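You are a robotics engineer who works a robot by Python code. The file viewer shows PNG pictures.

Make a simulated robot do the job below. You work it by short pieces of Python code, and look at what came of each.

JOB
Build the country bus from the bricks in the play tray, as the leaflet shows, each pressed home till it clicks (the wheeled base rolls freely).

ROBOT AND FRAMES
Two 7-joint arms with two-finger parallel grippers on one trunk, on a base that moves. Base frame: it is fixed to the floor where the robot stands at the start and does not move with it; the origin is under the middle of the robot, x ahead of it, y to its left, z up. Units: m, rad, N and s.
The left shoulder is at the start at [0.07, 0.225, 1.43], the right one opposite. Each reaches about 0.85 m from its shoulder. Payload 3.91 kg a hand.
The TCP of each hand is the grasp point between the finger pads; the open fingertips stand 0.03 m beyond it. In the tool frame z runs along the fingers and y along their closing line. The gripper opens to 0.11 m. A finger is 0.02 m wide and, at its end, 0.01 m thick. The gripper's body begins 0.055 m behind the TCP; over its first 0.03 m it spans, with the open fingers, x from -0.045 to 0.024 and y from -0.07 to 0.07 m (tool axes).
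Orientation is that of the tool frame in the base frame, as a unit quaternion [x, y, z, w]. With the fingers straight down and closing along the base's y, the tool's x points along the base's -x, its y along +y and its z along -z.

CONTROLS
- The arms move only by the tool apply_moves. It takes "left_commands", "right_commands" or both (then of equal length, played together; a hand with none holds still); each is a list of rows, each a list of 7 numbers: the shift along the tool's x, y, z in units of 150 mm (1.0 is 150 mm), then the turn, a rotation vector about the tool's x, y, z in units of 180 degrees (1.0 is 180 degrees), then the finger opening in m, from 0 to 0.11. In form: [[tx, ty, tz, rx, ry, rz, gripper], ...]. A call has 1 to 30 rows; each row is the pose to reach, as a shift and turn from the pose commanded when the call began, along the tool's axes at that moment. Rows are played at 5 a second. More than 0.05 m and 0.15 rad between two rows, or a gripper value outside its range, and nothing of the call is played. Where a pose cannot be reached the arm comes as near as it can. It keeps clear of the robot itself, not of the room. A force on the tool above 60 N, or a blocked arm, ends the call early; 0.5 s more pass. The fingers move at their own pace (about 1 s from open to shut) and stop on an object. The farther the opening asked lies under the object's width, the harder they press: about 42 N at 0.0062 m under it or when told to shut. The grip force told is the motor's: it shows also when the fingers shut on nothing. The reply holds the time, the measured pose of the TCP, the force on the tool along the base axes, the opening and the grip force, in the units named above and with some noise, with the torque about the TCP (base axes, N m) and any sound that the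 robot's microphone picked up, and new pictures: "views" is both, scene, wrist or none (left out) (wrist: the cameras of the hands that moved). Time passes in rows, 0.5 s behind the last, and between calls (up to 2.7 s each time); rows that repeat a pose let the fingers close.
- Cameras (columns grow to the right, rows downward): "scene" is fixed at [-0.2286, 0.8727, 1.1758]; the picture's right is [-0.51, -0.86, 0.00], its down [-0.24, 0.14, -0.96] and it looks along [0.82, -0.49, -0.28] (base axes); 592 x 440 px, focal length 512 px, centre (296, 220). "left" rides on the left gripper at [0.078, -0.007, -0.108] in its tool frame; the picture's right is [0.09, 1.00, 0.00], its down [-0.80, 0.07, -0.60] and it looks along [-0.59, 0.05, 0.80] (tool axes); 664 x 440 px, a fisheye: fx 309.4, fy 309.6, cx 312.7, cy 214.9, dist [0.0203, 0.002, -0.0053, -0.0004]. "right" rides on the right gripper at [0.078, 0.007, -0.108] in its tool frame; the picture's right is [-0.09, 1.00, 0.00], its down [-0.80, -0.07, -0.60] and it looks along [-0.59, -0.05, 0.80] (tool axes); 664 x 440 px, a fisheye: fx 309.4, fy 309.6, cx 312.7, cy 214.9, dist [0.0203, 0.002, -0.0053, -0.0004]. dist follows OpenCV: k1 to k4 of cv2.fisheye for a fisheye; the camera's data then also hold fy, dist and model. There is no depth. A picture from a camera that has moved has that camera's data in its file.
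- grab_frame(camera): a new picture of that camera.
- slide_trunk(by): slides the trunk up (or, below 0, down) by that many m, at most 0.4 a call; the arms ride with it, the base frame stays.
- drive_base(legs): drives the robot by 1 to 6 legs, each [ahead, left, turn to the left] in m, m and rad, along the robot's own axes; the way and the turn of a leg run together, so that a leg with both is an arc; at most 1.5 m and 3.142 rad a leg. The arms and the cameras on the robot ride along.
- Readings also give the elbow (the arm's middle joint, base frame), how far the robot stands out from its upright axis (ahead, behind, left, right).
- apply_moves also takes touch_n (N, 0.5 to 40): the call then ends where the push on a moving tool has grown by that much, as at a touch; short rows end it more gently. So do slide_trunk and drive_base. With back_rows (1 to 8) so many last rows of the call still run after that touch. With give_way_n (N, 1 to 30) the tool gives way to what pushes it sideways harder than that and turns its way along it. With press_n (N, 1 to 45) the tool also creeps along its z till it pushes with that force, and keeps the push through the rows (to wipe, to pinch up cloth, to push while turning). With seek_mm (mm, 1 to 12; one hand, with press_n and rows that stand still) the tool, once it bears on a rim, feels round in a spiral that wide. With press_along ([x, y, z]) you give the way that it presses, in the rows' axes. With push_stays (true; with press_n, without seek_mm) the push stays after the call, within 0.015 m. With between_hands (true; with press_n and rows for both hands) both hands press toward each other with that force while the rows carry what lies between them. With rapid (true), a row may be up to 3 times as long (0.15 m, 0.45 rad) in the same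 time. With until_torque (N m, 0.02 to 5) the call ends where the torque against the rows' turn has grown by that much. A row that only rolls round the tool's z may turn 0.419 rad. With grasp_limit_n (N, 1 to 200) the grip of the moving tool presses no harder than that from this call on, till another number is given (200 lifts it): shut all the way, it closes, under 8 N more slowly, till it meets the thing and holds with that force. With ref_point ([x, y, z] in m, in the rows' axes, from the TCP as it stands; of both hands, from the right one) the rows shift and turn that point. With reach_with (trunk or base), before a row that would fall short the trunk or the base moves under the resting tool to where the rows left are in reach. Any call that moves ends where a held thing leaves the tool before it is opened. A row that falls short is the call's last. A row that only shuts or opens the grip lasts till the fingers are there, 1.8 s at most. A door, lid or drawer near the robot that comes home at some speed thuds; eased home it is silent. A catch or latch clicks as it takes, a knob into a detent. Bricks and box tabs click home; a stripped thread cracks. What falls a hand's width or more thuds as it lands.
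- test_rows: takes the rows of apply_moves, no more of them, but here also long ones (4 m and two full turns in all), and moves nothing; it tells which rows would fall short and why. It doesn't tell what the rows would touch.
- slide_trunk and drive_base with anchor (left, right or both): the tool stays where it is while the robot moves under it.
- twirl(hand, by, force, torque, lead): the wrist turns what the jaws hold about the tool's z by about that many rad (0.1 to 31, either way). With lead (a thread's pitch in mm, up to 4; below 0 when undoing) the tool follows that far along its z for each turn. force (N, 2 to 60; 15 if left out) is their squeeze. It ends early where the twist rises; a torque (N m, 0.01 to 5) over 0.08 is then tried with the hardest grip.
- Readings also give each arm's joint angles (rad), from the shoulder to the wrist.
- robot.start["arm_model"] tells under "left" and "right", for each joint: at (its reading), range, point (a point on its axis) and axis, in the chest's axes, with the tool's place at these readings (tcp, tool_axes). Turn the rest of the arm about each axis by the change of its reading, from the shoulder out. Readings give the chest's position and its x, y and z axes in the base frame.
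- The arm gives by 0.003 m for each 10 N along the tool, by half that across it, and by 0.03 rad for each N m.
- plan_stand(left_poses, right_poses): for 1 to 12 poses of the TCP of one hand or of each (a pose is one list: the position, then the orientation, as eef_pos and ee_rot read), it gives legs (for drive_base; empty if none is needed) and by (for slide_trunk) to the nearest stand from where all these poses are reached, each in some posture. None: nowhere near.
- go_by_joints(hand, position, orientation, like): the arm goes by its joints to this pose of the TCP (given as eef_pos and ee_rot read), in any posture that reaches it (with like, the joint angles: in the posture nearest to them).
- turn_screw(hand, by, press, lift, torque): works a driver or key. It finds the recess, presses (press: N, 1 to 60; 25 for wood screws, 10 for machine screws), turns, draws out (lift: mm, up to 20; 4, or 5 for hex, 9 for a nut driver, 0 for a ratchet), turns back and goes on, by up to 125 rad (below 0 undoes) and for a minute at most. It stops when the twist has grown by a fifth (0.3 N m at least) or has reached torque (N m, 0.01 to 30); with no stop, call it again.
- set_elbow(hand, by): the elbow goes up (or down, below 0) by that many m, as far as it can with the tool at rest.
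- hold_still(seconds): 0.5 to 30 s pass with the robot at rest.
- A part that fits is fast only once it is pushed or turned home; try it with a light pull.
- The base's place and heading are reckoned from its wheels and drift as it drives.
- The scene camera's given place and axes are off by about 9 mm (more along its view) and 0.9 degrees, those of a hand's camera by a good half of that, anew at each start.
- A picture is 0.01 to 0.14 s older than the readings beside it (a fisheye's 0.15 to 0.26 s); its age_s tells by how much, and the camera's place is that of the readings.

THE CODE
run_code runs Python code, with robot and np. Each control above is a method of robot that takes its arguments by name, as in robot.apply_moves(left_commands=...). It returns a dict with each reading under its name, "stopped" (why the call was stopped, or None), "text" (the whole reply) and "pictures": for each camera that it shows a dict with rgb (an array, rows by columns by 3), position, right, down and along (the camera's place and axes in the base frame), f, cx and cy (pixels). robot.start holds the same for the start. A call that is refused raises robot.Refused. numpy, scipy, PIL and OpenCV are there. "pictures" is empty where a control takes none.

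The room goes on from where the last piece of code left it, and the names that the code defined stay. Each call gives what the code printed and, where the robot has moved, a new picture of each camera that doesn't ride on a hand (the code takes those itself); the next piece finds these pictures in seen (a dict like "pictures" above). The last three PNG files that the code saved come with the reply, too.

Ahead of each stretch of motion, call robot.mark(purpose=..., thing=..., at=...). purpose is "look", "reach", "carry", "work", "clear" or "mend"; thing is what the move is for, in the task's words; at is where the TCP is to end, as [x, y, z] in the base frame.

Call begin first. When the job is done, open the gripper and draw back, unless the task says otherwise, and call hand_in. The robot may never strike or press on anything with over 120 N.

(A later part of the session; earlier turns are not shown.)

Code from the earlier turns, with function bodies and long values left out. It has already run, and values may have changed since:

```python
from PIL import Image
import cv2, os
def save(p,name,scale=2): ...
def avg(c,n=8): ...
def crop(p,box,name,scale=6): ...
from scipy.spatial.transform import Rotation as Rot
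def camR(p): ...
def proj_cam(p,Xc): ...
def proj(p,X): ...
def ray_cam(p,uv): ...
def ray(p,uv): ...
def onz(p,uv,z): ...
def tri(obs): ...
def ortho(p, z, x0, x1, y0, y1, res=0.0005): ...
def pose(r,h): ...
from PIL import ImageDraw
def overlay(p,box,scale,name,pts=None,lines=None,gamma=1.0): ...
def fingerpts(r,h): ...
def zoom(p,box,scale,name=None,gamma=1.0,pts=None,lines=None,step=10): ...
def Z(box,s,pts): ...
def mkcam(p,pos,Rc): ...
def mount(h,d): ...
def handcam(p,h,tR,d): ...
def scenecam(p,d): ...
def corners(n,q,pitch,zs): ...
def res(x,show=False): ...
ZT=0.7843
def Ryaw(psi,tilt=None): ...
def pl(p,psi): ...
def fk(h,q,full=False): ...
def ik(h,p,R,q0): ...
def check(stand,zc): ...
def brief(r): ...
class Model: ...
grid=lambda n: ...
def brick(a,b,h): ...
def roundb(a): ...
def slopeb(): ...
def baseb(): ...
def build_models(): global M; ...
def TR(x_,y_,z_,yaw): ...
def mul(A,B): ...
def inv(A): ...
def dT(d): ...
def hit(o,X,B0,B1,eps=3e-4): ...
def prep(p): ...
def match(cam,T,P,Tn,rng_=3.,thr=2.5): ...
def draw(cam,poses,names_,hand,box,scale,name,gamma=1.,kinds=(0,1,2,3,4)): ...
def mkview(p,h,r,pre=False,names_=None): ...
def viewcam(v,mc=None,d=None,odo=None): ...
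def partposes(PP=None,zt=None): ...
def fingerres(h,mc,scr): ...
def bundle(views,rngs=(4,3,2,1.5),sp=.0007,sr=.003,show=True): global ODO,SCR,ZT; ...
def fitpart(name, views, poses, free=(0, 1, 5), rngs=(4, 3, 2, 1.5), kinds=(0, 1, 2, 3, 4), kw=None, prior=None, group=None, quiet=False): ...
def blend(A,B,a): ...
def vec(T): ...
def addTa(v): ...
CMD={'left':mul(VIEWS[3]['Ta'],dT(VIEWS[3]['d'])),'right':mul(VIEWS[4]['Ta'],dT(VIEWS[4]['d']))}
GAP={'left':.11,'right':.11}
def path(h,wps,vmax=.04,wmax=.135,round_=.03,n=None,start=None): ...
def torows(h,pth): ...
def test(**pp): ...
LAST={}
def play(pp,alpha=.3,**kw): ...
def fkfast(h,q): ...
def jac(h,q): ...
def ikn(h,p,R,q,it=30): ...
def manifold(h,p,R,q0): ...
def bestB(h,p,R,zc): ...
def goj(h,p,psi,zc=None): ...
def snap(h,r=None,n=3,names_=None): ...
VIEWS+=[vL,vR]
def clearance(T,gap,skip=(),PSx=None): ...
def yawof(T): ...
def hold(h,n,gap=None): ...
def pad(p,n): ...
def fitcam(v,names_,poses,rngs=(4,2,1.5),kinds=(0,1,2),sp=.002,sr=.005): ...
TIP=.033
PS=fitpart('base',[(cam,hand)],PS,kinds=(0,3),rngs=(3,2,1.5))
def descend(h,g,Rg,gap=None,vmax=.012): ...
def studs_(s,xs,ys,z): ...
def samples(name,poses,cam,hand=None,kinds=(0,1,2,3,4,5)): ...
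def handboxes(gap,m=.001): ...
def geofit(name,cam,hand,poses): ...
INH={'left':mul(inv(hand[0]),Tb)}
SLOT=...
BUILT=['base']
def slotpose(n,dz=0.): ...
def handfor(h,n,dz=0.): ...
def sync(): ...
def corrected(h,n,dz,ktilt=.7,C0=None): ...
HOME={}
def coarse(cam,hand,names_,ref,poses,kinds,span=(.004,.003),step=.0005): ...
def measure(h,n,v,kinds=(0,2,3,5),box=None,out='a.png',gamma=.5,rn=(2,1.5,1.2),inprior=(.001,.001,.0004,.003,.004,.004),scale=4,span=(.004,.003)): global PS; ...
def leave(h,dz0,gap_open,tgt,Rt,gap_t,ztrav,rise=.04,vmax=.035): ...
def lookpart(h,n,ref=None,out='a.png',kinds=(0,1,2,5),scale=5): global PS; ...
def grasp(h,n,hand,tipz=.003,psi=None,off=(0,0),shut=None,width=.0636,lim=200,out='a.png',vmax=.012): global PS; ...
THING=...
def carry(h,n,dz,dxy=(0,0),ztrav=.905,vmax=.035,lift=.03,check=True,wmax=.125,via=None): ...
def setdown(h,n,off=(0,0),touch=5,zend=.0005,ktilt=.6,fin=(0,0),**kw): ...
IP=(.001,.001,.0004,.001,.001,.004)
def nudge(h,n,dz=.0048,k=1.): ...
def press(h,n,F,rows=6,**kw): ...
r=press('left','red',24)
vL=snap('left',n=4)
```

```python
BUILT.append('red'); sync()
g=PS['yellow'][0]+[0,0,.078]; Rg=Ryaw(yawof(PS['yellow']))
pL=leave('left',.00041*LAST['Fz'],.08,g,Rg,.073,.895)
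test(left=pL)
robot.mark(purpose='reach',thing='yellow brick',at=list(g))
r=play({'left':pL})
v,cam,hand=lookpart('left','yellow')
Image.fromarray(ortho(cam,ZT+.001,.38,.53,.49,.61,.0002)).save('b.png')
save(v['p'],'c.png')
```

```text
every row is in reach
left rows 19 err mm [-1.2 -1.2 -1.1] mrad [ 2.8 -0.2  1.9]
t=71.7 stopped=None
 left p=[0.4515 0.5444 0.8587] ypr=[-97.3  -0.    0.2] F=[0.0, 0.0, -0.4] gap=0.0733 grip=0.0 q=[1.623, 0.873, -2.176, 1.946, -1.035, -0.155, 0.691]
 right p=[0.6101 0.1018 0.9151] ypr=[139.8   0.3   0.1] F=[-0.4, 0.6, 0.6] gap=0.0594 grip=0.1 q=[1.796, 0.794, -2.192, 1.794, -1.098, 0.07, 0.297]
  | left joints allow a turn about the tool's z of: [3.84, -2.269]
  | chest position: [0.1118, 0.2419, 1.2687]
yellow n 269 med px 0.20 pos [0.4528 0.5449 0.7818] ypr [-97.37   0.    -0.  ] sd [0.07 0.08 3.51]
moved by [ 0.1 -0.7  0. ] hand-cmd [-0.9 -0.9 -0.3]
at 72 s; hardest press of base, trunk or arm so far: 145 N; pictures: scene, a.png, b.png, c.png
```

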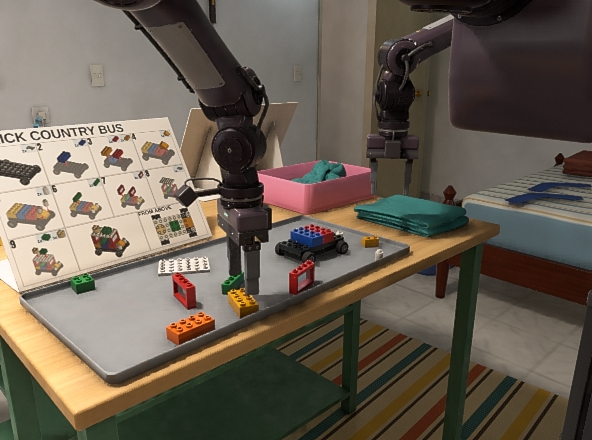

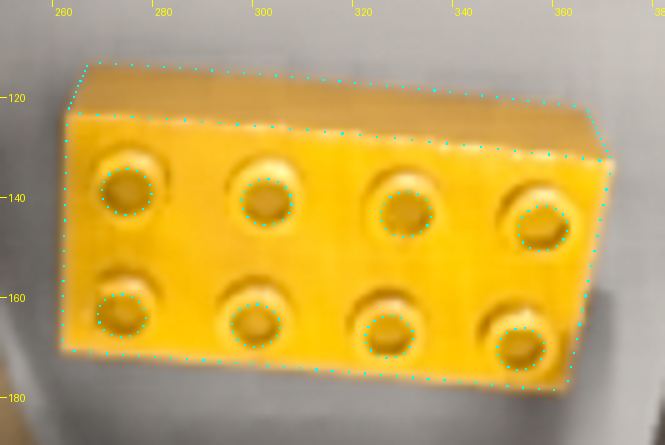

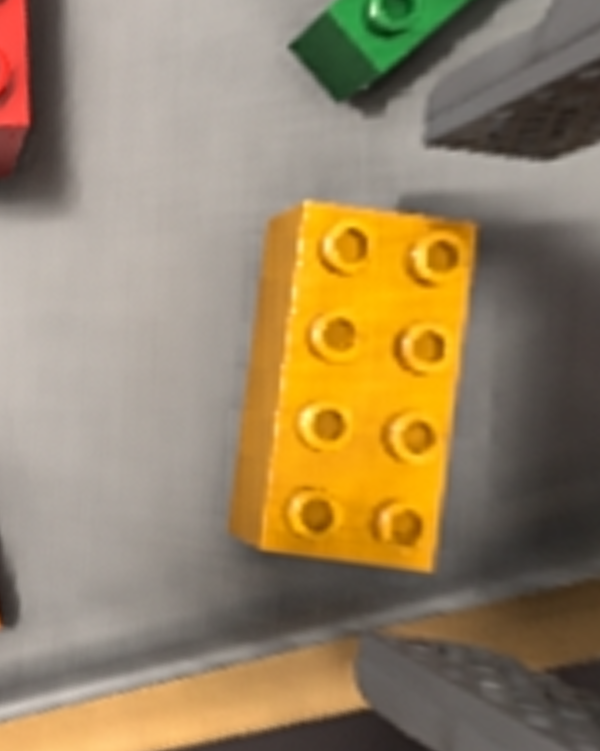

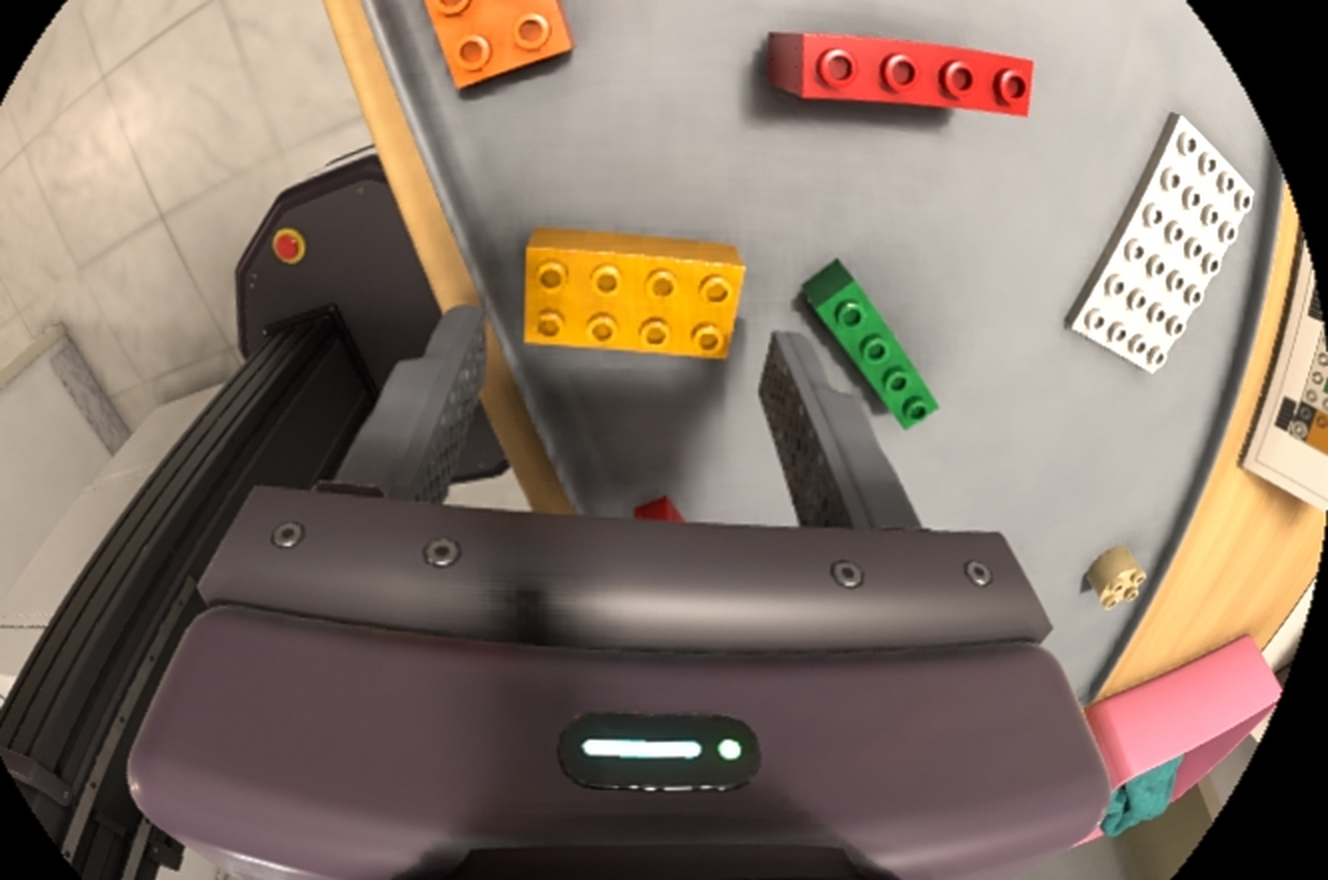

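```python
vY=v; camY=cam; handY=hand
def rimprof(cam_,z,l0,l1,n0=.49,n1=.54):
    ns=np.arange(n0,n1,.0002); ls=np.linspace(l0,l1,40); th=np.radians(13.1); nv=np.array([np.cos(th),np.sin(th)]); lv=np.array([-nv[1],nv[0]])
    X=ns[:,None,None]*nv+ls[None,:,None]*lv; X=np.c_[X.reshape(-1,2),np.full(X.size//2,z)]; uv=proj(cam_,X).astype(np.float32)
    return cv2.remap(cam_['rgb'],uv[:,0].reshape(len(ns),-1),uv[:,1].reshape(len(ns),-1),cv2.INTER_CUBIC)[::-1]
tiles=[]
for z in(ZT+.008,ZT+.012,ZT+.016):
    row=[rimprof(camY,z,.46,.50),rimprof(viewcam(VIEWS[0])[0],z,.30,.36),rimprof(viewcam(VIEWS[6])[0],z,.16,.24),rimprof(viewcam(VIEWS[7])[0],z,.0,.05),rimprof(viewcam(VIEWS[5])[0],z,.16,.22),np.zeros((250,10,3),np.uint8)]
    tiles+= [a[:250] for a in row]
im=Image.fromarray(np.hstack(tiles)); im=im.resize((im.width*2,im.height*2)); d=ImageDraw.Draw(im)
for n_ in np.arange(.495,.54,.005): d.text((0,(.54-n_)/.0001-5),'%.3f-'%n_,fill=(0,255,255))
im.save('a.png')
z=ZT+.012; res_=.0001; x1,y1=.45,.59
im=Image.fromarray(ortho(camY,z,.385,x1,.51,y1,res_)); d=ImageDraw.Draw(im)
T=PS['yellow']
for poly,col in(([(-.01,-.0343),(.01,-.0343),(.01,-.0443),(-.01,-.0443)],(255,0,255)),([(-.016,-.0318),(.016,-.0318),(.016,0),(-.016,0)],(0,255,255))):
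    W=[T[0]+T[1]@[a,b,0] for a,b in poly]; d.polygon([((y1-w[1])/res_,(x1-w[0])/res_) for w in W],outline=col)
im.save('b.png')
```

```text
at 72 s; hardest press of base, trunk or arm so far: 145 N; pictures: a.png, b.png
```

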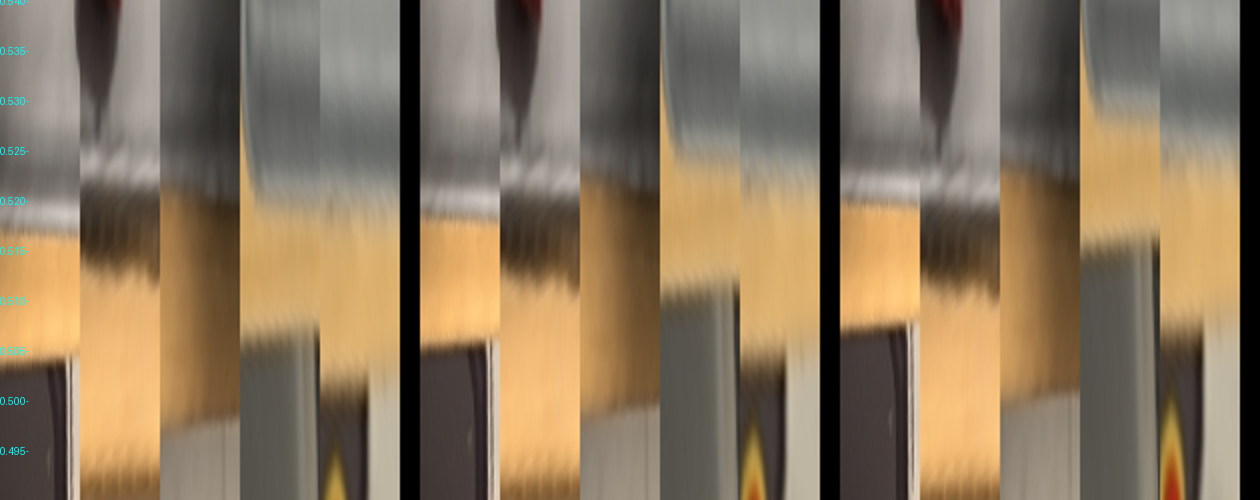

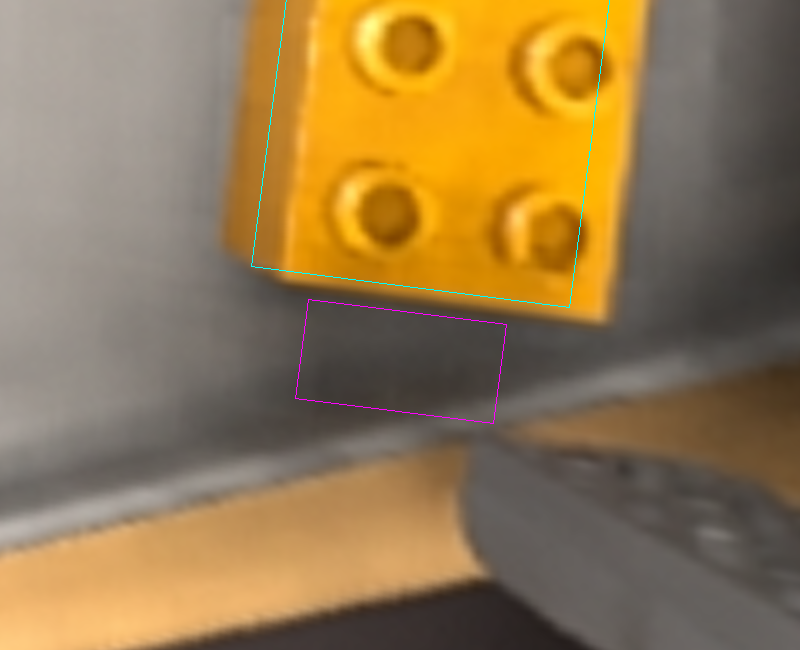

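```python
CMD['left']=blend(CMD['left'],handY[0],.7)
Rg=Ryaw(yawof(PS['yellow'])); g=PS['yellow'][0]+[0,0,TIP+.009]+PS['yellow'][1]@[0,.002,0]
print(clearance((g,Rg),GAP['left']))
robot.mark(purpose='reach',thing='yellow brick',at=list(g))
r=play({'left':descend('left',g,Rg,vmax=.006)},touch_n=3)
```

```text
{'yellow': np.float64(2.9), 'green14': np.float64(7.8)}
left rows 8 err mm [-0.  -0.   3.9] mrad [1.7 4.1 2.6]
t=74.1 stopped=stopped in row 8 (left hand): the force on the tool changed by as much as was asked; the commanded pose now lies on the row's line, as far along as the tool got
 left p=[0.4548 0.5446 0.8277] ypr=[-97.2   0.2   0.1] F=[-0.1, 0.0, 0.3] gap=0.0733 grip=0.0 q=[1.545, 0.831, -2.183, 1.862, -0.972, -0.176, 0.654]
 right p=[0.6101 0.1018 0.9149] ypr=[139.8   0.3   0.1] F=[-0.1, -0.1, -0.1] gap=0.0594 grip=0.0 q=[1.796, 0.792, -2.192, 1.794, -1.098, 0.07, 0.297]
  | left joints allow a turn about the tool's z of: [3.665, -2.443]
  | chest position: [0.1119, 0.2418, 1.2687]
  | stopped in row 8 (left hand): the force on the tool changed by as much as was asked; the commanded pose now lies on the row's line, as far along as the tool got
at 74 s; hardest press of base, trunk or arm so far: 145 N; pictures: scene
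```

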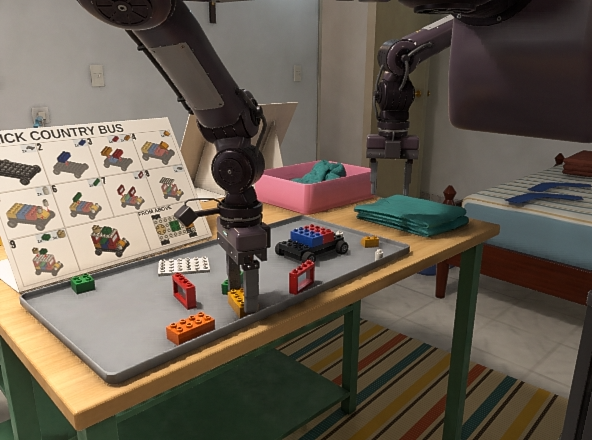

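```python
a=CMD['left'][0].copy(); CMD['left']=(a,Rg); ey=PS['yellow'][1][:,1]
b=a+ey*.004+[0,0,.0007]; g=np.r_[b[:2],ZT+TIP+.004]
robot.mark(purpose='reach',thing='yellow brick',at=list(g))
pL=[(a+ey*.001+[0,0,.0007],Rg,.068),(a+ey*.003+[0,0,.0007],Rg,.068),(b,Rg,.068),(b,Rg,.068)]+[(b+(g-b)*s,Rg,.068) for s in(.2,.5,.8,1)]
r=play({'left':pL},touch_n=4)
v=snap('left'); cam,hand=viewcam(v); PS['yellow']=mul(PS['yellow'],dT([0,.0038,0,0,0,0]))
PS=fitpart('yellow',[(cam,hand)],PS,kinds=(0,1,2,5),rngs=(4,2,1.5))
draw(cam,PS,['yellow'],hand,(160,100,460,260),4,'a.png',.7,(0,1,2,5))
```

```text
left rows 8 err mm [-1.  -1.2  1.1] mrad [ 2.8 -0.2  2.6]
t=76.2 stopped=None
 left p=[0.4578 0.5429 0.8199] ypr=[-97.2  -0.    0.2] F=[-0.6, 0.5, -0.3] gap=0.0684 grip=0.1 q=[1.524, 0.813, -2.183, 1.834, -0.956, -0.182, 0.646]
 right p=[0.6101 0.1018 0.915 ] ypr=[139.8   0.3   0.1] F=[-0.3, 0.8, 0.1] gap=0.0594 grip=0.0 q=[1.796, 0.794, -2.192, 1.796, -1.098, 0.07, 0.297]
  | left joints allow a turn about the tool's z of: [3.665, -2.443]
  | chest position: [0.112, 0.2418, 1.2687]
yellow n 269 med px 0.25 pos [0.4554 0.5432 0.7818] ypr [-97.28   0.    -0.  ] sd [0.06 0.07 3.19]
at 76 s; hardest press of base, trunk or arm so far: 145 N; pictures: scene, a.png
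```

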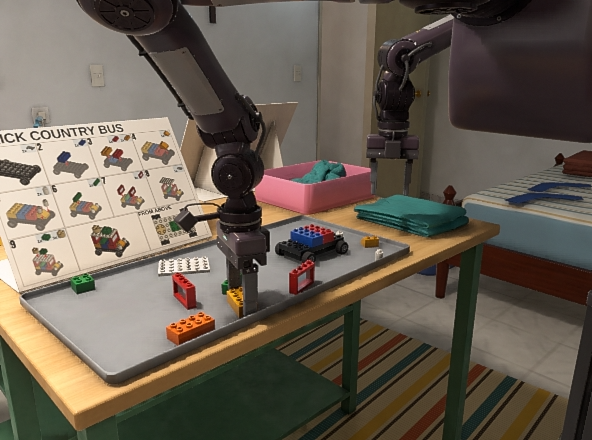

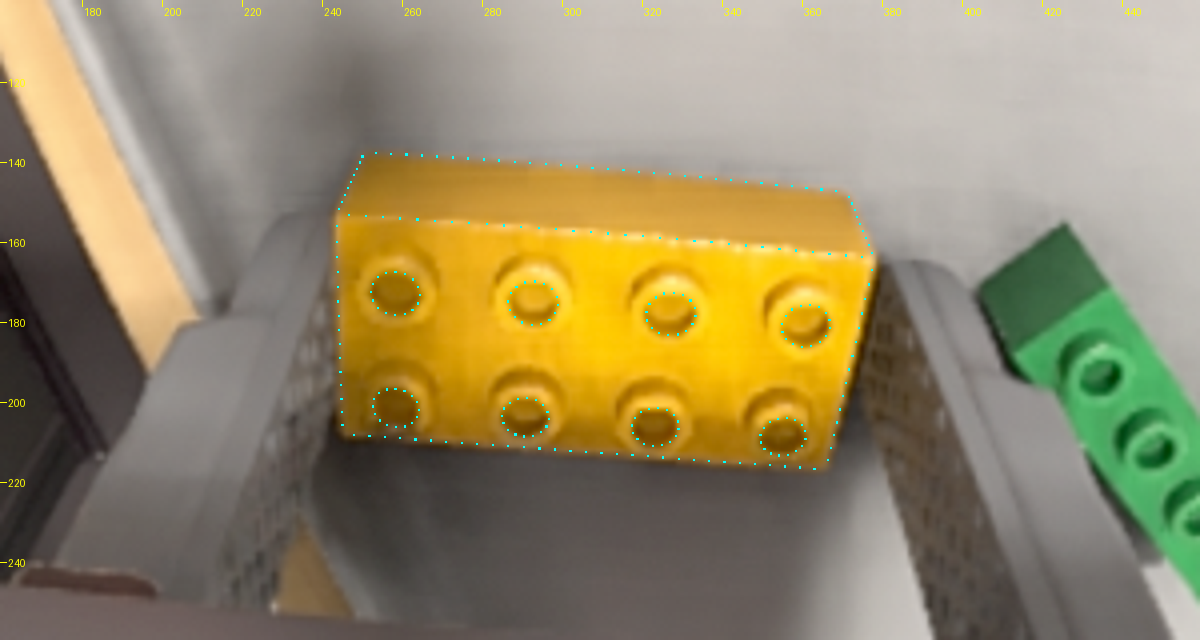

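```python
def shut(h,n,gap,lim=200,exp=(0,0),out='a.png'):
    global PS
    r=play({h:hold(h,1,gap)},grasp_limit_n=lim); v=snap(h,n=4); cam,hand=viewcam(v)
    Y=mul(inv(hand[0]),PS[n]); Y[0][1]=0; PS[n]=mul(hand[0],Y)
    s,dx,dy=coarse(cam,hand,[n],n,PS,(0,2,5),(.003,.003)); PS[n]=mul(PS[n],dT([dx,dy,0,0,0,0]))
    PS=fitpart(n,[(cam,hand)],PS,kinds=(0,1,2,5),rngs=(2,1.5,1.2),free=(0,1,2) if n.startswith('wh') else (0,1,2,5),prior=(.01,.01,.0006,1,1,.1))
    INH[h]=mul(inv(hand[0]),PS[n]); print('in hand',np.round(INH[h][0]*1000,2),'axes',np.round(INH[h][1],3).tolist())
    if out: draw(cam,PS,[n],hand,(200,100,440,260),4,out,.6,(0,1,2,5))
    return r
r=shut('left','yellow',.045,out=None)
assert abs(r['left_finger_gap']-.0627)<.001
r=carry('left','yellow',.032,(-.003,0))
vL=snap('left',n=4); cam,hand=measure('left','yellow',vL,inprior=IP,span=(.006,.003))
```

```text
left rows 1 err mm [-0.5 -0.8  0.6] mrad [ 2.  -0.1  1.8]
t=77.3 stopped=None
 left p=[0.458  0.5429 0.8197] ypr=[-97.2  -0.    0.2] F=[-0.2, 0.2, 0.3] gap=0.0626 grip=41.9 q=[1.522, 0.813, -2.183, 1.836, -0.955, -0.183, 0.646]
 right p=[0.6101 0.1018 0.915 ] ypr=[139.8   0.3   0.1] F=[-0.2, 0.2, -0.3] gap=0.0594 grip=0.0 q=[1.796, 0.794, -2.192, 1.796, -1.098, 0.07, 0.297]
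  | left joints allow a turn about the tool's z of: [3.665, -2.443]
  | chest position: [0.112, 0.2418, 1.2687]
yellow n 267 med px 0.23 pos [0.4581 0.5437 0.7823] ypr [-97.15   0.    -0.  ] sd [0.15 0.06 0.24 3.14]
in hand [ 0.39  0.08 37.37] axes [[-1.0, 0.003, 0.004], [0.003, 1.0, -0.0], [-0.004, -0.0, -1.0]]
every row is in reach
left rows 15 err mm [-0.   0.8 -1. ] mrad [-3.1 -3.9 -1.3]
t=80.5 stopped=None
 left p=[0.592  0.3615 0.8822] ypr=[-78.   -0.2   0. ] F=[-0.1, -0.2, -0.8] gap=0.0626 grip=42.2 q=[1.52, 0.175, -1.941, 1.349, -1.192, 0.038, 1.199]
 right p=[0.6101 0.1014 0.9149] ypr=[139.8   0.3   0.1] F=[0.3, -0.2, 0.8] gap=0.0594 grip=0.0 q=[1.791, 0.792, -2.194, 1.794, -1.093, 0.065, 0.297]
  | left joints allow a turn about the tool's z of: [4.538, -1.92]
  | chest position: [0.1133, 0.2409, 1.2713]
yellow n 269 med px 0.23 pos [0.5922 0.3611 0.8458] ypr [-77.82  -0.26  -0.07] sd [0.14 0.06 0.22 0.99 0.99 2.56]
coarse 3.45 -3.0 -0.5
base n 490 med px 0.35 pos [0.602  0.3134 0.8128] ypr [-78.05   0.    -0.  ] sd [0.2  0.08 0.26 2.26]
yellow vs slot: dX -0.68 dY 0.27 dZ 33.03 mm | rx 4.3 ry -2.1 yaw 3.9 mrad
in hand [ 0.42  0.07 37.29 -0.33 -3.6  -3.74]
at 81 s; hardest press of base, trunk or arm so far: 145 N; pictures: scene, a.png
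```

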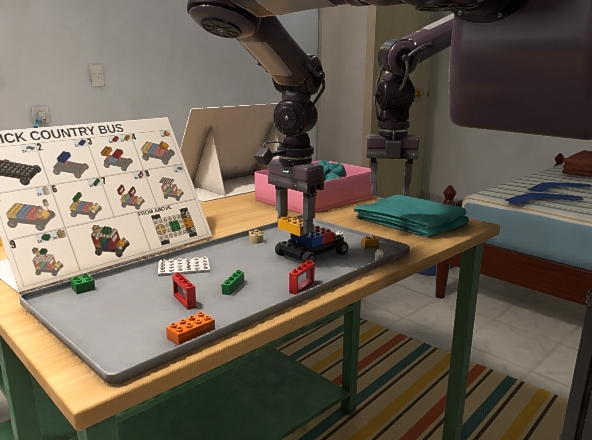

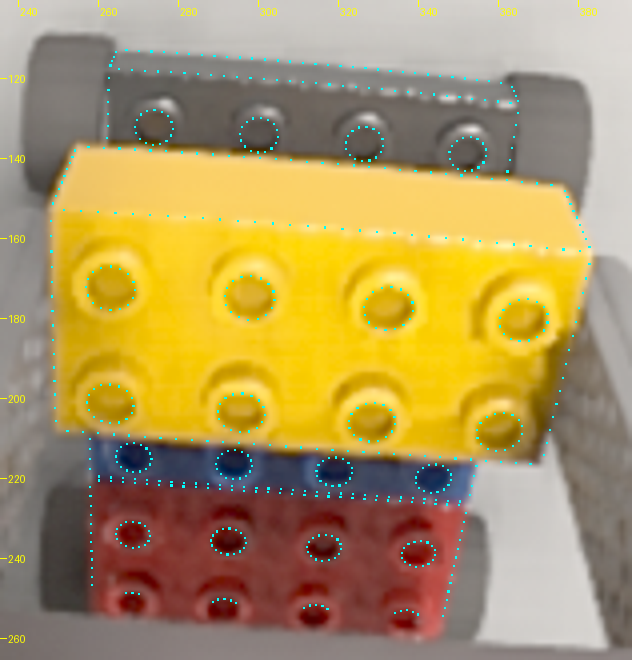

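```python
r=setdown('left','yellow',off=(-.0018,0),fin=(-.0002,0))
vL=snap('left',n=4); cam,hand=measure('left','yellow',vL,inprior=IP)
```

```text
left rows 14 err mm [ 0.7 -0.2  5.9] mrad [-3.5  0.1  1.5]
t=83.5 stopped=stopped in row 12 (left hand): the force on the tool changed by as much as was asked; the commanded pose now lies on the row's line, as far along as the tool got
 left p=[0.5926 0.3602 0.8554] ypr=[-78.1   0.2  -0. ] F=[0.2, 0.0, -0.1] gap=0.0626 grip=41.7 q=[1.466, 0.147, -1.965, 1.283, -1.152, 0.024, 1.168]
 right p=[0.6097 0.1002 0.9159] ypr=[139.8   0.3   0.1] F=[-0.3, -0.3, 0.6] gap=0.0594 grip=0.1 q=[1.789, 0.792, -2.194, 1.792, -1.093, 0.065, 0.295]
  | left joints allow a turn about the tool's z of: [4.538, -1.92]
  | chest position: [0.1134, 0.2405, 1.2712]
  | stopped in row 12 (left hand): the force on the tool changed by as much as was asked; the commanded pose now lies on the row's line, as far along as the tool got
hand vs home (bus axes, mm) [0.3  0.6  5.56]
yellow n 269 med px 0.22 pos [0.5928 0.3606 0.8182] ypr [-77.83   0.09  -0.17] sd [0.14 0.06 0.22 0.99 0.99 2.52]
coarse 3.75 2.0 0.0
base n 288 med px 0.24 pos [0.6026 0.3115 0.8131] ypr [-78.02   0.    -0.  ] sd [0.17 0.1  0.24 4.03]
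yellow vs slot: dX -2.07 dY 0.65 dZ 5.18 mm | rx -2.1 ry -2.5 yaw 3.4 mrad
in hand [ 0.53  0.08 37.18 -0.31 -3.76 -4.34]
at 84 s; hardest press of base, trunk or arm so far: 145 N; pictures: scene, a.png
```

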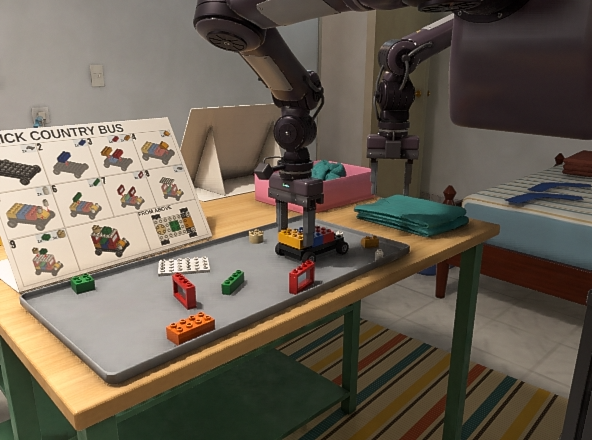

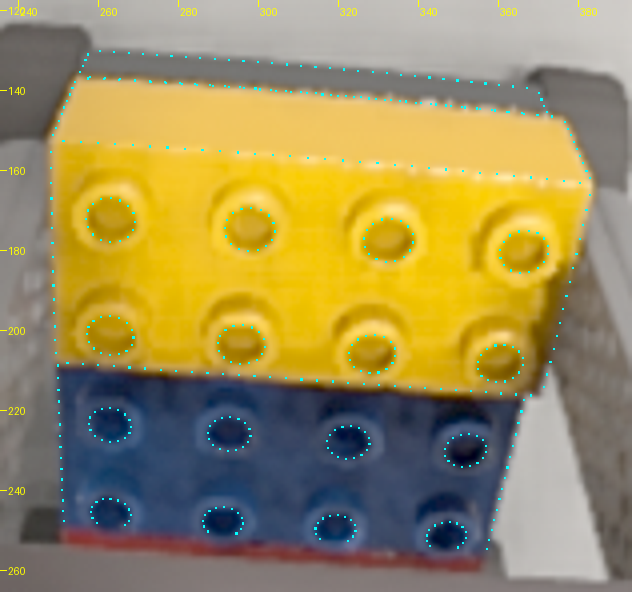

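```python
r=nudge('left','yellow',dz=.0054,k=.75)
vL=snap('left',n=4); cam,hand=measure('left','yellow',vL,inprior=IP)
```

```text
left rows 2 err mm [-0.4  0.9  0.2] mrad [-3.5  0.1  4.9]
t=84.3 stopped=None
 left p=[0.5914 0.3596 0.8558] ypr=[-78.1   0.2  -0. ] F=[0.5, 0.8, 0.7] gap=0.0626 grip=42.0 q=[1.466, 0.148, -1.962, 1.29, -1.154, 0.021, 1.173]
 right p=[0.6098 0.1001 0.9159] ypr=[139.8   0.2   0.2] F=[0.4, -0.1, 0.2] gap=0.0594 grip=0.0 q=[1.791, 0.792, -2.194, 1.794, -1.093, 0.065, 0.295]
  | left joints allow a turn about the tool's z of: [4.538, -1.92]
  | chest position: [0.1135, 0.2405, 1.2712]
yellow n 268 med px 0.25 pos [0.5912 0.3592 0.8183] ypr [-77.84   0.12  -0.2 ] sd [0.14 0.07 0.22 0.99 0.99 2.55]
coarse 3.52 0.0 -1.0
base n 328 med px 0.24 pos [0.6015 0.3112 0.8129] ypr [-78.01   0.    -0.  ] sd [0.17 0.09 0.21 3.63]
yellow vs slot: dX -1.09 dY -0.08 dZ 5.41 mm | rx -2.7 ry -3.0 yaw 2.9 mrad
in hand [ 0.53  0.08 37.14 -0.31 -3.95 -4.27]
at 84 s; hardest press of base, trunk or arm so far: 145 N; pictures: scene, a.png
```

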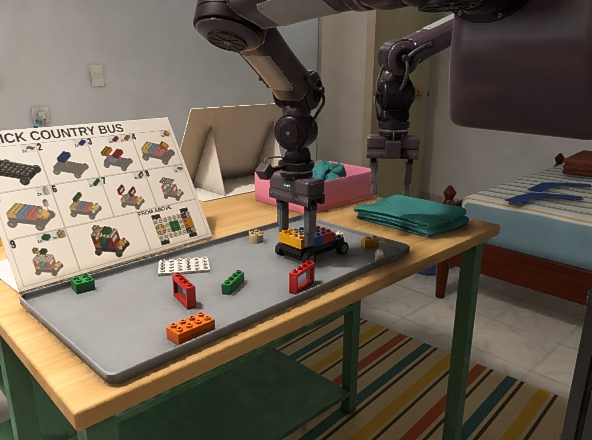

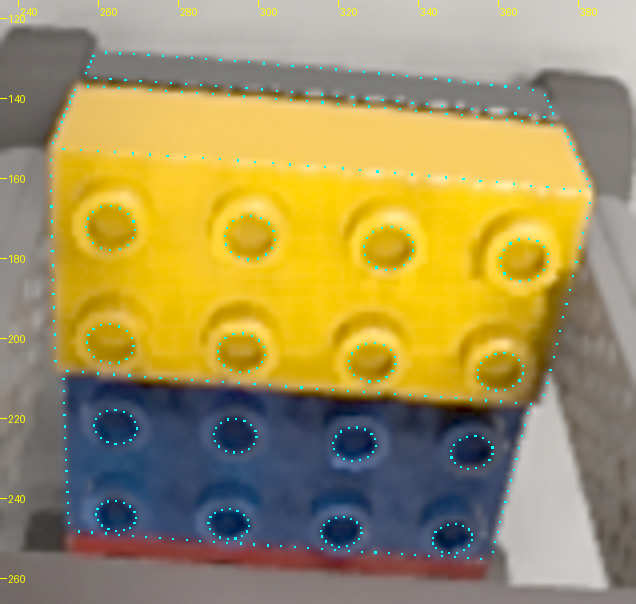

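```python
CMD['left']=(pose(r,'left')[0],CMD['left'][1])
r=press('left','yellow',24)
vL=snap('left',n=4); cam,hand=measure('left','yellow',vL,inprior=IP)
```

```text
left rows 6 err mm [ 0.5 -1.7 -4.4] mrad [-3.2 -2.7  4.9]
t=85.7 stopped=None
 left p=[0.5919 0.3579 0.8514] ypr=[-78.1   0.   -0. ] F=[-1.3, -1.0, 22.0] gap=0.0626 grip=42.1 q=[1.452, 0.134, -1.965, 1.258, -1.145, 0.023, 1.157]
 right p=[0.6092 0.0981 0.9147] ypr=[139.8   0.2   0.2] F=[0.8, -0.1, -0.2] gap=0.0594 grip=0.1 q=[1.787, 0.787, -2.194, 1.787, -1.091, 0.068, 0.293]
  | left joints allow a turn about the tool's z of: [4.538, -1.92]
  | chest position: [0.1101, 0.2404, 1.2704]
  | heard: click
sank mm 4.40 hand vs home (bus axes, mm) [ 0.85 -0.07  1.18] mean F [-1.38, -0.31, 15.49] tq [0.09, 0.12, 0.05]
yellow n 269 med px 0.23 pos [0.5919 0.3581 0.8145] ypr [-77.84  -0.05  -0.24] sd [0.14 0.06 0.22 0.99 0.99 2.52]
coarse 3.85 1.5 0.5
base n 260 med px 0.37 pos [0.6019 0.3108 0.8138] ypr [-78.08   0.    -0.  ] sd [0.19 0.12 0.25 4.47]
yellow vs slot: dX -0.33 dY 0.01 dZ 0.72 mm | rx -0.1 ry -4.3 yaw 4.1 mrad
in hand [ 0.52  0.08 37.18 -0.27 -4.02 -4.89]
at 86 s; hardest press of base, trunk or arm so far: 145 N; pictures: scene, a.png
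```

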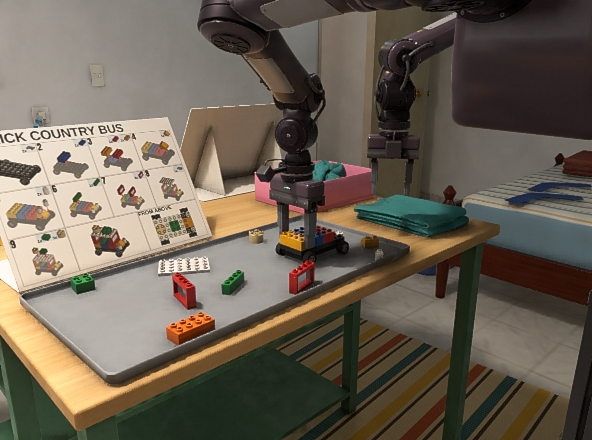

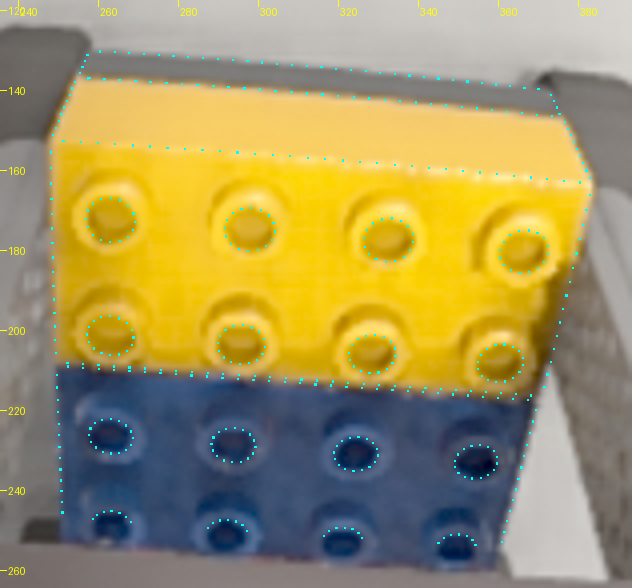

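```python
BUILT.append('yellow'); sync()
def footprint(cam_,z,x0,x1,y0,y1,polys,name,res_=.0002):
    im=Image.fromarray(ortho(cam_,z,x0,x1,y0,y1,res_)); d=ImageDraw.Draw(im)
    for W in polys: d.polygon([((y1-w[1])/res_,(x1-w[0])/res_) for w in W],outline=(255,0,255))
    if name: im.save(name)
    return im
def fingerpolys(g,psi,gap):
    R=Ryaw(psi); return [[g+R@[a,s*b,0] for a,b in((-.01,gap/2),(.01,gap/2),(.01,gap/2+.01),(-.01,gap/2+.01))] for s in(-1,1)]
gS=PS['slope'][0]+PS['slope'][1]@[-.002,0,0]
pol=fingerpolys(gS,159.6,.042)+fingerpolys(PS['wh2'][0]+[.0035,.0008,0],12,.026)+fingerpolys(PS['wh1'][0],12,.026)
vR=snap('right')
a=footprint(viewcam(VIEWS[7])[0],ZT+.013,.47,.67,.11,.26,pol,None); b=footprint(viewcam(VIEWS[4])[0],ZT+.013,.47,.67,.11,.26,pol,None)
Image.fromarray(np.hstack([np.array(a),np.array(b)])).save('a.png')
```

```text
at 86 s; hardest press of base, trunk or arm so far: 145 N; pictures: a.png
```

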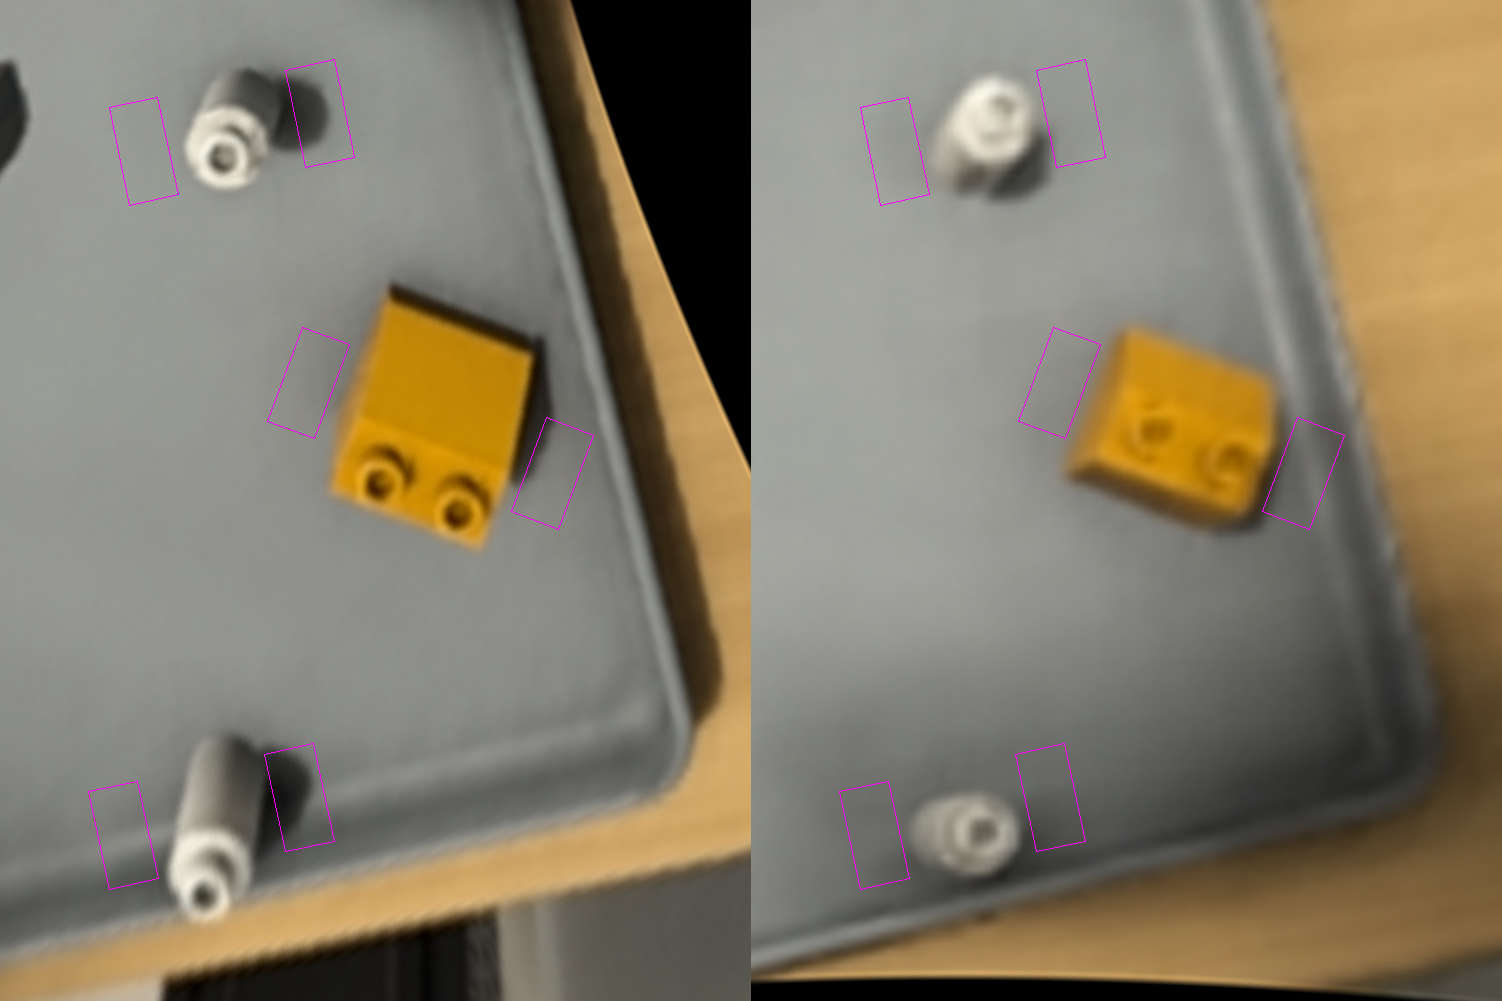

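```python
SLOT['wh2']=(.056,.024,0); SLOT['wh1']=(.056,-.024,0)
a,Ra=CMD['left']; up=.00041*LAST['Fz']; a1=a+[0,0,up]; gp=GAP['left']
B0=(PS['base'][0]+PS['base'][1]@[-.002,0,0],PS['base'][1]); B0=(np.r_[B0[0][:2],.8128],B0[1])
def leanpose(B,X,Zh,deg,psi_off=0):
    R=B[1]@Rot.from_euler('y',-deg,degrees=True).as_matrix()@Ryaw(psi_off); tip=B[0]+B[1]@[X,0,Zh]; return tip-R[:,2]*TIP,R
pL=[(a+[0,0,up/2],Ra,gp),(a1,Ra,gp),(a1,Ra,gp),(a1,Ra,.078)]
for s in (.04,.14,.28,.43,.58,.73,.86,.96,1,1):
    T=leanpose(B0,-.048+.004*s,.0045+.0045*min(1,2*s),35*s); pL.append((T[0],T[1],.078))
print(a1,leanpose(B0,-.048,.0045,0)[0],clearance(T,.078))
gS=PS['slope'][0]+PS['slope'][1]@[-.003,.0015,0]; RS=Ryaw(yawof(PS['slope'])+180)
pR=path('right',[(np.r_[gS[:2],.89],RS,.040),(np.r_[gS[:2],.858],RS,.040)],vmax=.02)
N=len(pL); pR=hold('right',N-len(pR)-1)+pR+[pR[-1]]
test(left=pL,right=pR)
robot.mark(purpose='reach',thing='yellow slope brick',at=list(pR[-1][0]))
r=play({'left':pL,'right':pR})
vL=snap('left',n=4); PS['base']=B0; cam,hand=measure('left',None,vL,span=(.006,.003),out='b.png',gamma=.7)
print('left hand in bus frame',vec(mul(inv(PS['base']),(hand[0][0]+hand[0][1][:,2]*TIP,hand[0][1])))*1000); handL=hand
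v,cam,hand=lookpart('right','slope')
```

```text
[0.5914 0.3596 0.8514] [0.5916 0.3598 0.8503] {'blue': np.float64(10.8), 'yellow': np.float64(7.4), 'base': np.float64(8.8)}
every row is in reach
left rows 14 err mm [-0.2 -0.2 -0.9] mrad [ 1.2  3.  -1. ]
right rows 14 err mm [-2.   1.3  0.4] mrad [ 0.4  2.  -3.7]
t=89.3 stopped=None
 left p=[0.5883 0.3742 0.8479] ypr=[-80.1  -6.6 -34.3] F=[-0.1, -0.1, -0.1] gap=0.0775 grip=0.1 q=[1.286, 0.59, -1.848, 1.475, -0.654, 0.211, 0.887]
 right p=[0.5819 0.177  0.8584] ypr=[159.4   0.1   0. ] F=[0.1, -0.7, 0.1] gap=0.0399 grip=0.1 q=[1.62, 0.56, -2.161, 1.716, -1.011, -0.024, 0.122]
  | left joints allow a turn about the tool's z of: [4.363, -2.443]
  | right joints allow a turn about the tool's z of: [2.967, -3.316]
  | chest position: [0.1127, 0.2433, 1.2698]
coarse 3.61 6.0 1.5
base n 808 med px 0.56 pos [0.6045 0.3061 0.813 ] ypr [-78.32   0.    -0.  ] sd [0.3  0.09 0.12 2.53]
left hand in bus frame [ -50.6066   -1.9595    8.3553   -3.2911 2534.3861   -4.3961]
slope n 125 med px 0.41 pos [0.5834 0.1745 0.7818] ypr [-20.76   0.    -0.  ] sd [0.13 0.11 9.84]
moved by [-2.8  1.3  0. ] hand-cmd [-1.   1.6  0.9]
at 89 s; hardest press of base, trunk or arm so far: 145 N; pictures: scene, b.png, a.png
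```

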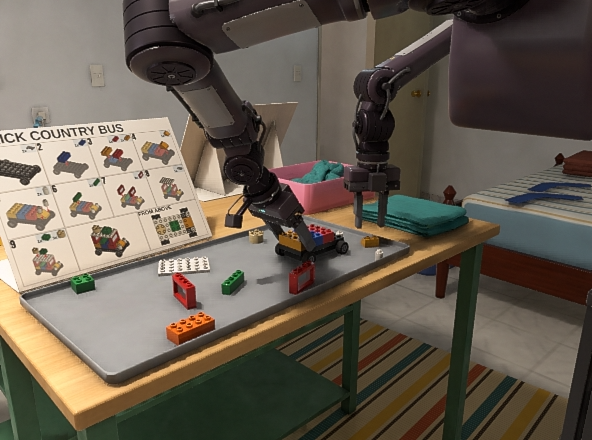

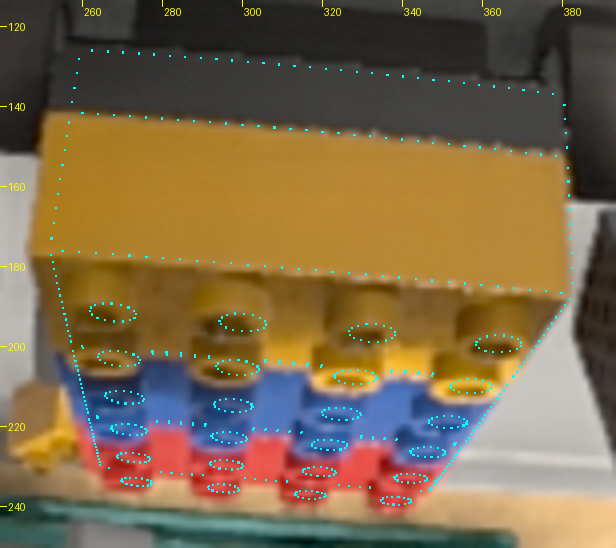

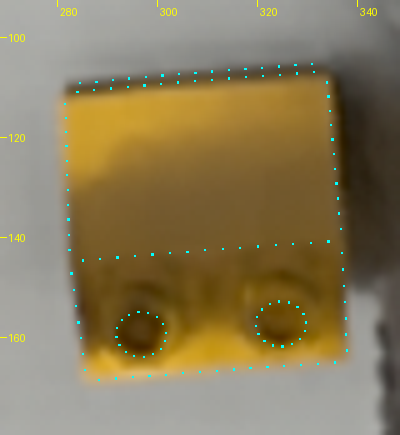

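```python
vS=v; camL,handL=viewcam(vL)
best=None
for dz in(-.002,-.001,0,.001,.002):
    PS['base']=(B0[0]+[0,0,dz],B0[1]); sync(); s=coarse(camL,handL,BUILT,'base',PS,(0,2,5),(.005,.002),.001); print(dz,s)
    if best is None or s[0]>best[0][0]: best=(s,dz)
PS['base']=mul((B0[0]+[0,0,best[1]],B0[1]),dT([best[0][1],best[0][2],0,0,0,0])); sync()
PS=fitpart('base',[(camL,handL)],PS,free=(0,1,2,5),kinds=(0,2,5),rngs=(2.5,2,1.5),group=BUILT,prior=(.01,.01,.002,1,1,.1))
print('left tip in bus frame',mul(inv(PS['base']),(handL[0][0]+handL[0][1][:,2]*TIP,handL[0][1]))[0]*1000)
draw(camL,PS,BUILT,handL,(190,90,440,270),4,'b.png',.7,(0,1,2,5))
print(vec(mul(inv(vS['Te']),vS['Tp']))*1000)
camS,handS=viewcam(vS)
P2=dict(PS); P2['slope']=partposes()['slope']
draw(camS,P2,['slope','wh1','wh2']+BUILT,handS,(60,40,560,270),3,'a.png',.7,(0,1,2,5))
```

```text
-0.002 (np.float64(3.308768825634449), np.float64(-0.005), np.float64(0.001))
-0.001 (np.float64(3.34328036332339), np.float64(0.005), np.float64(0.002))
0 (np.float64(3.4615393295737187), np.float64(0.005), np.float64(0.002))
0.001 (np.float64(3.8624194898878264), np.float64(0.005), np.float64(-0.001))
0.002 (np.float64(4.508438390999955), np.float64(0.005), np.float64(0.0))
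base n 616 med px 0.35 pos [0.6018 0.31   0.8156] ypr [-78.3   0.   -0. ] sd [0.24 0.08 0.1  2.08]
left tip in bus frame [-46.1783  -0.1438   5.6971]
[ 0.3232 -1.6355 -1.2798  4.4333  0.0557 -1.2586]
at 89 s; hardest press of base, trunk or arm so far: 145 N; pictures: b.png, a.png
```

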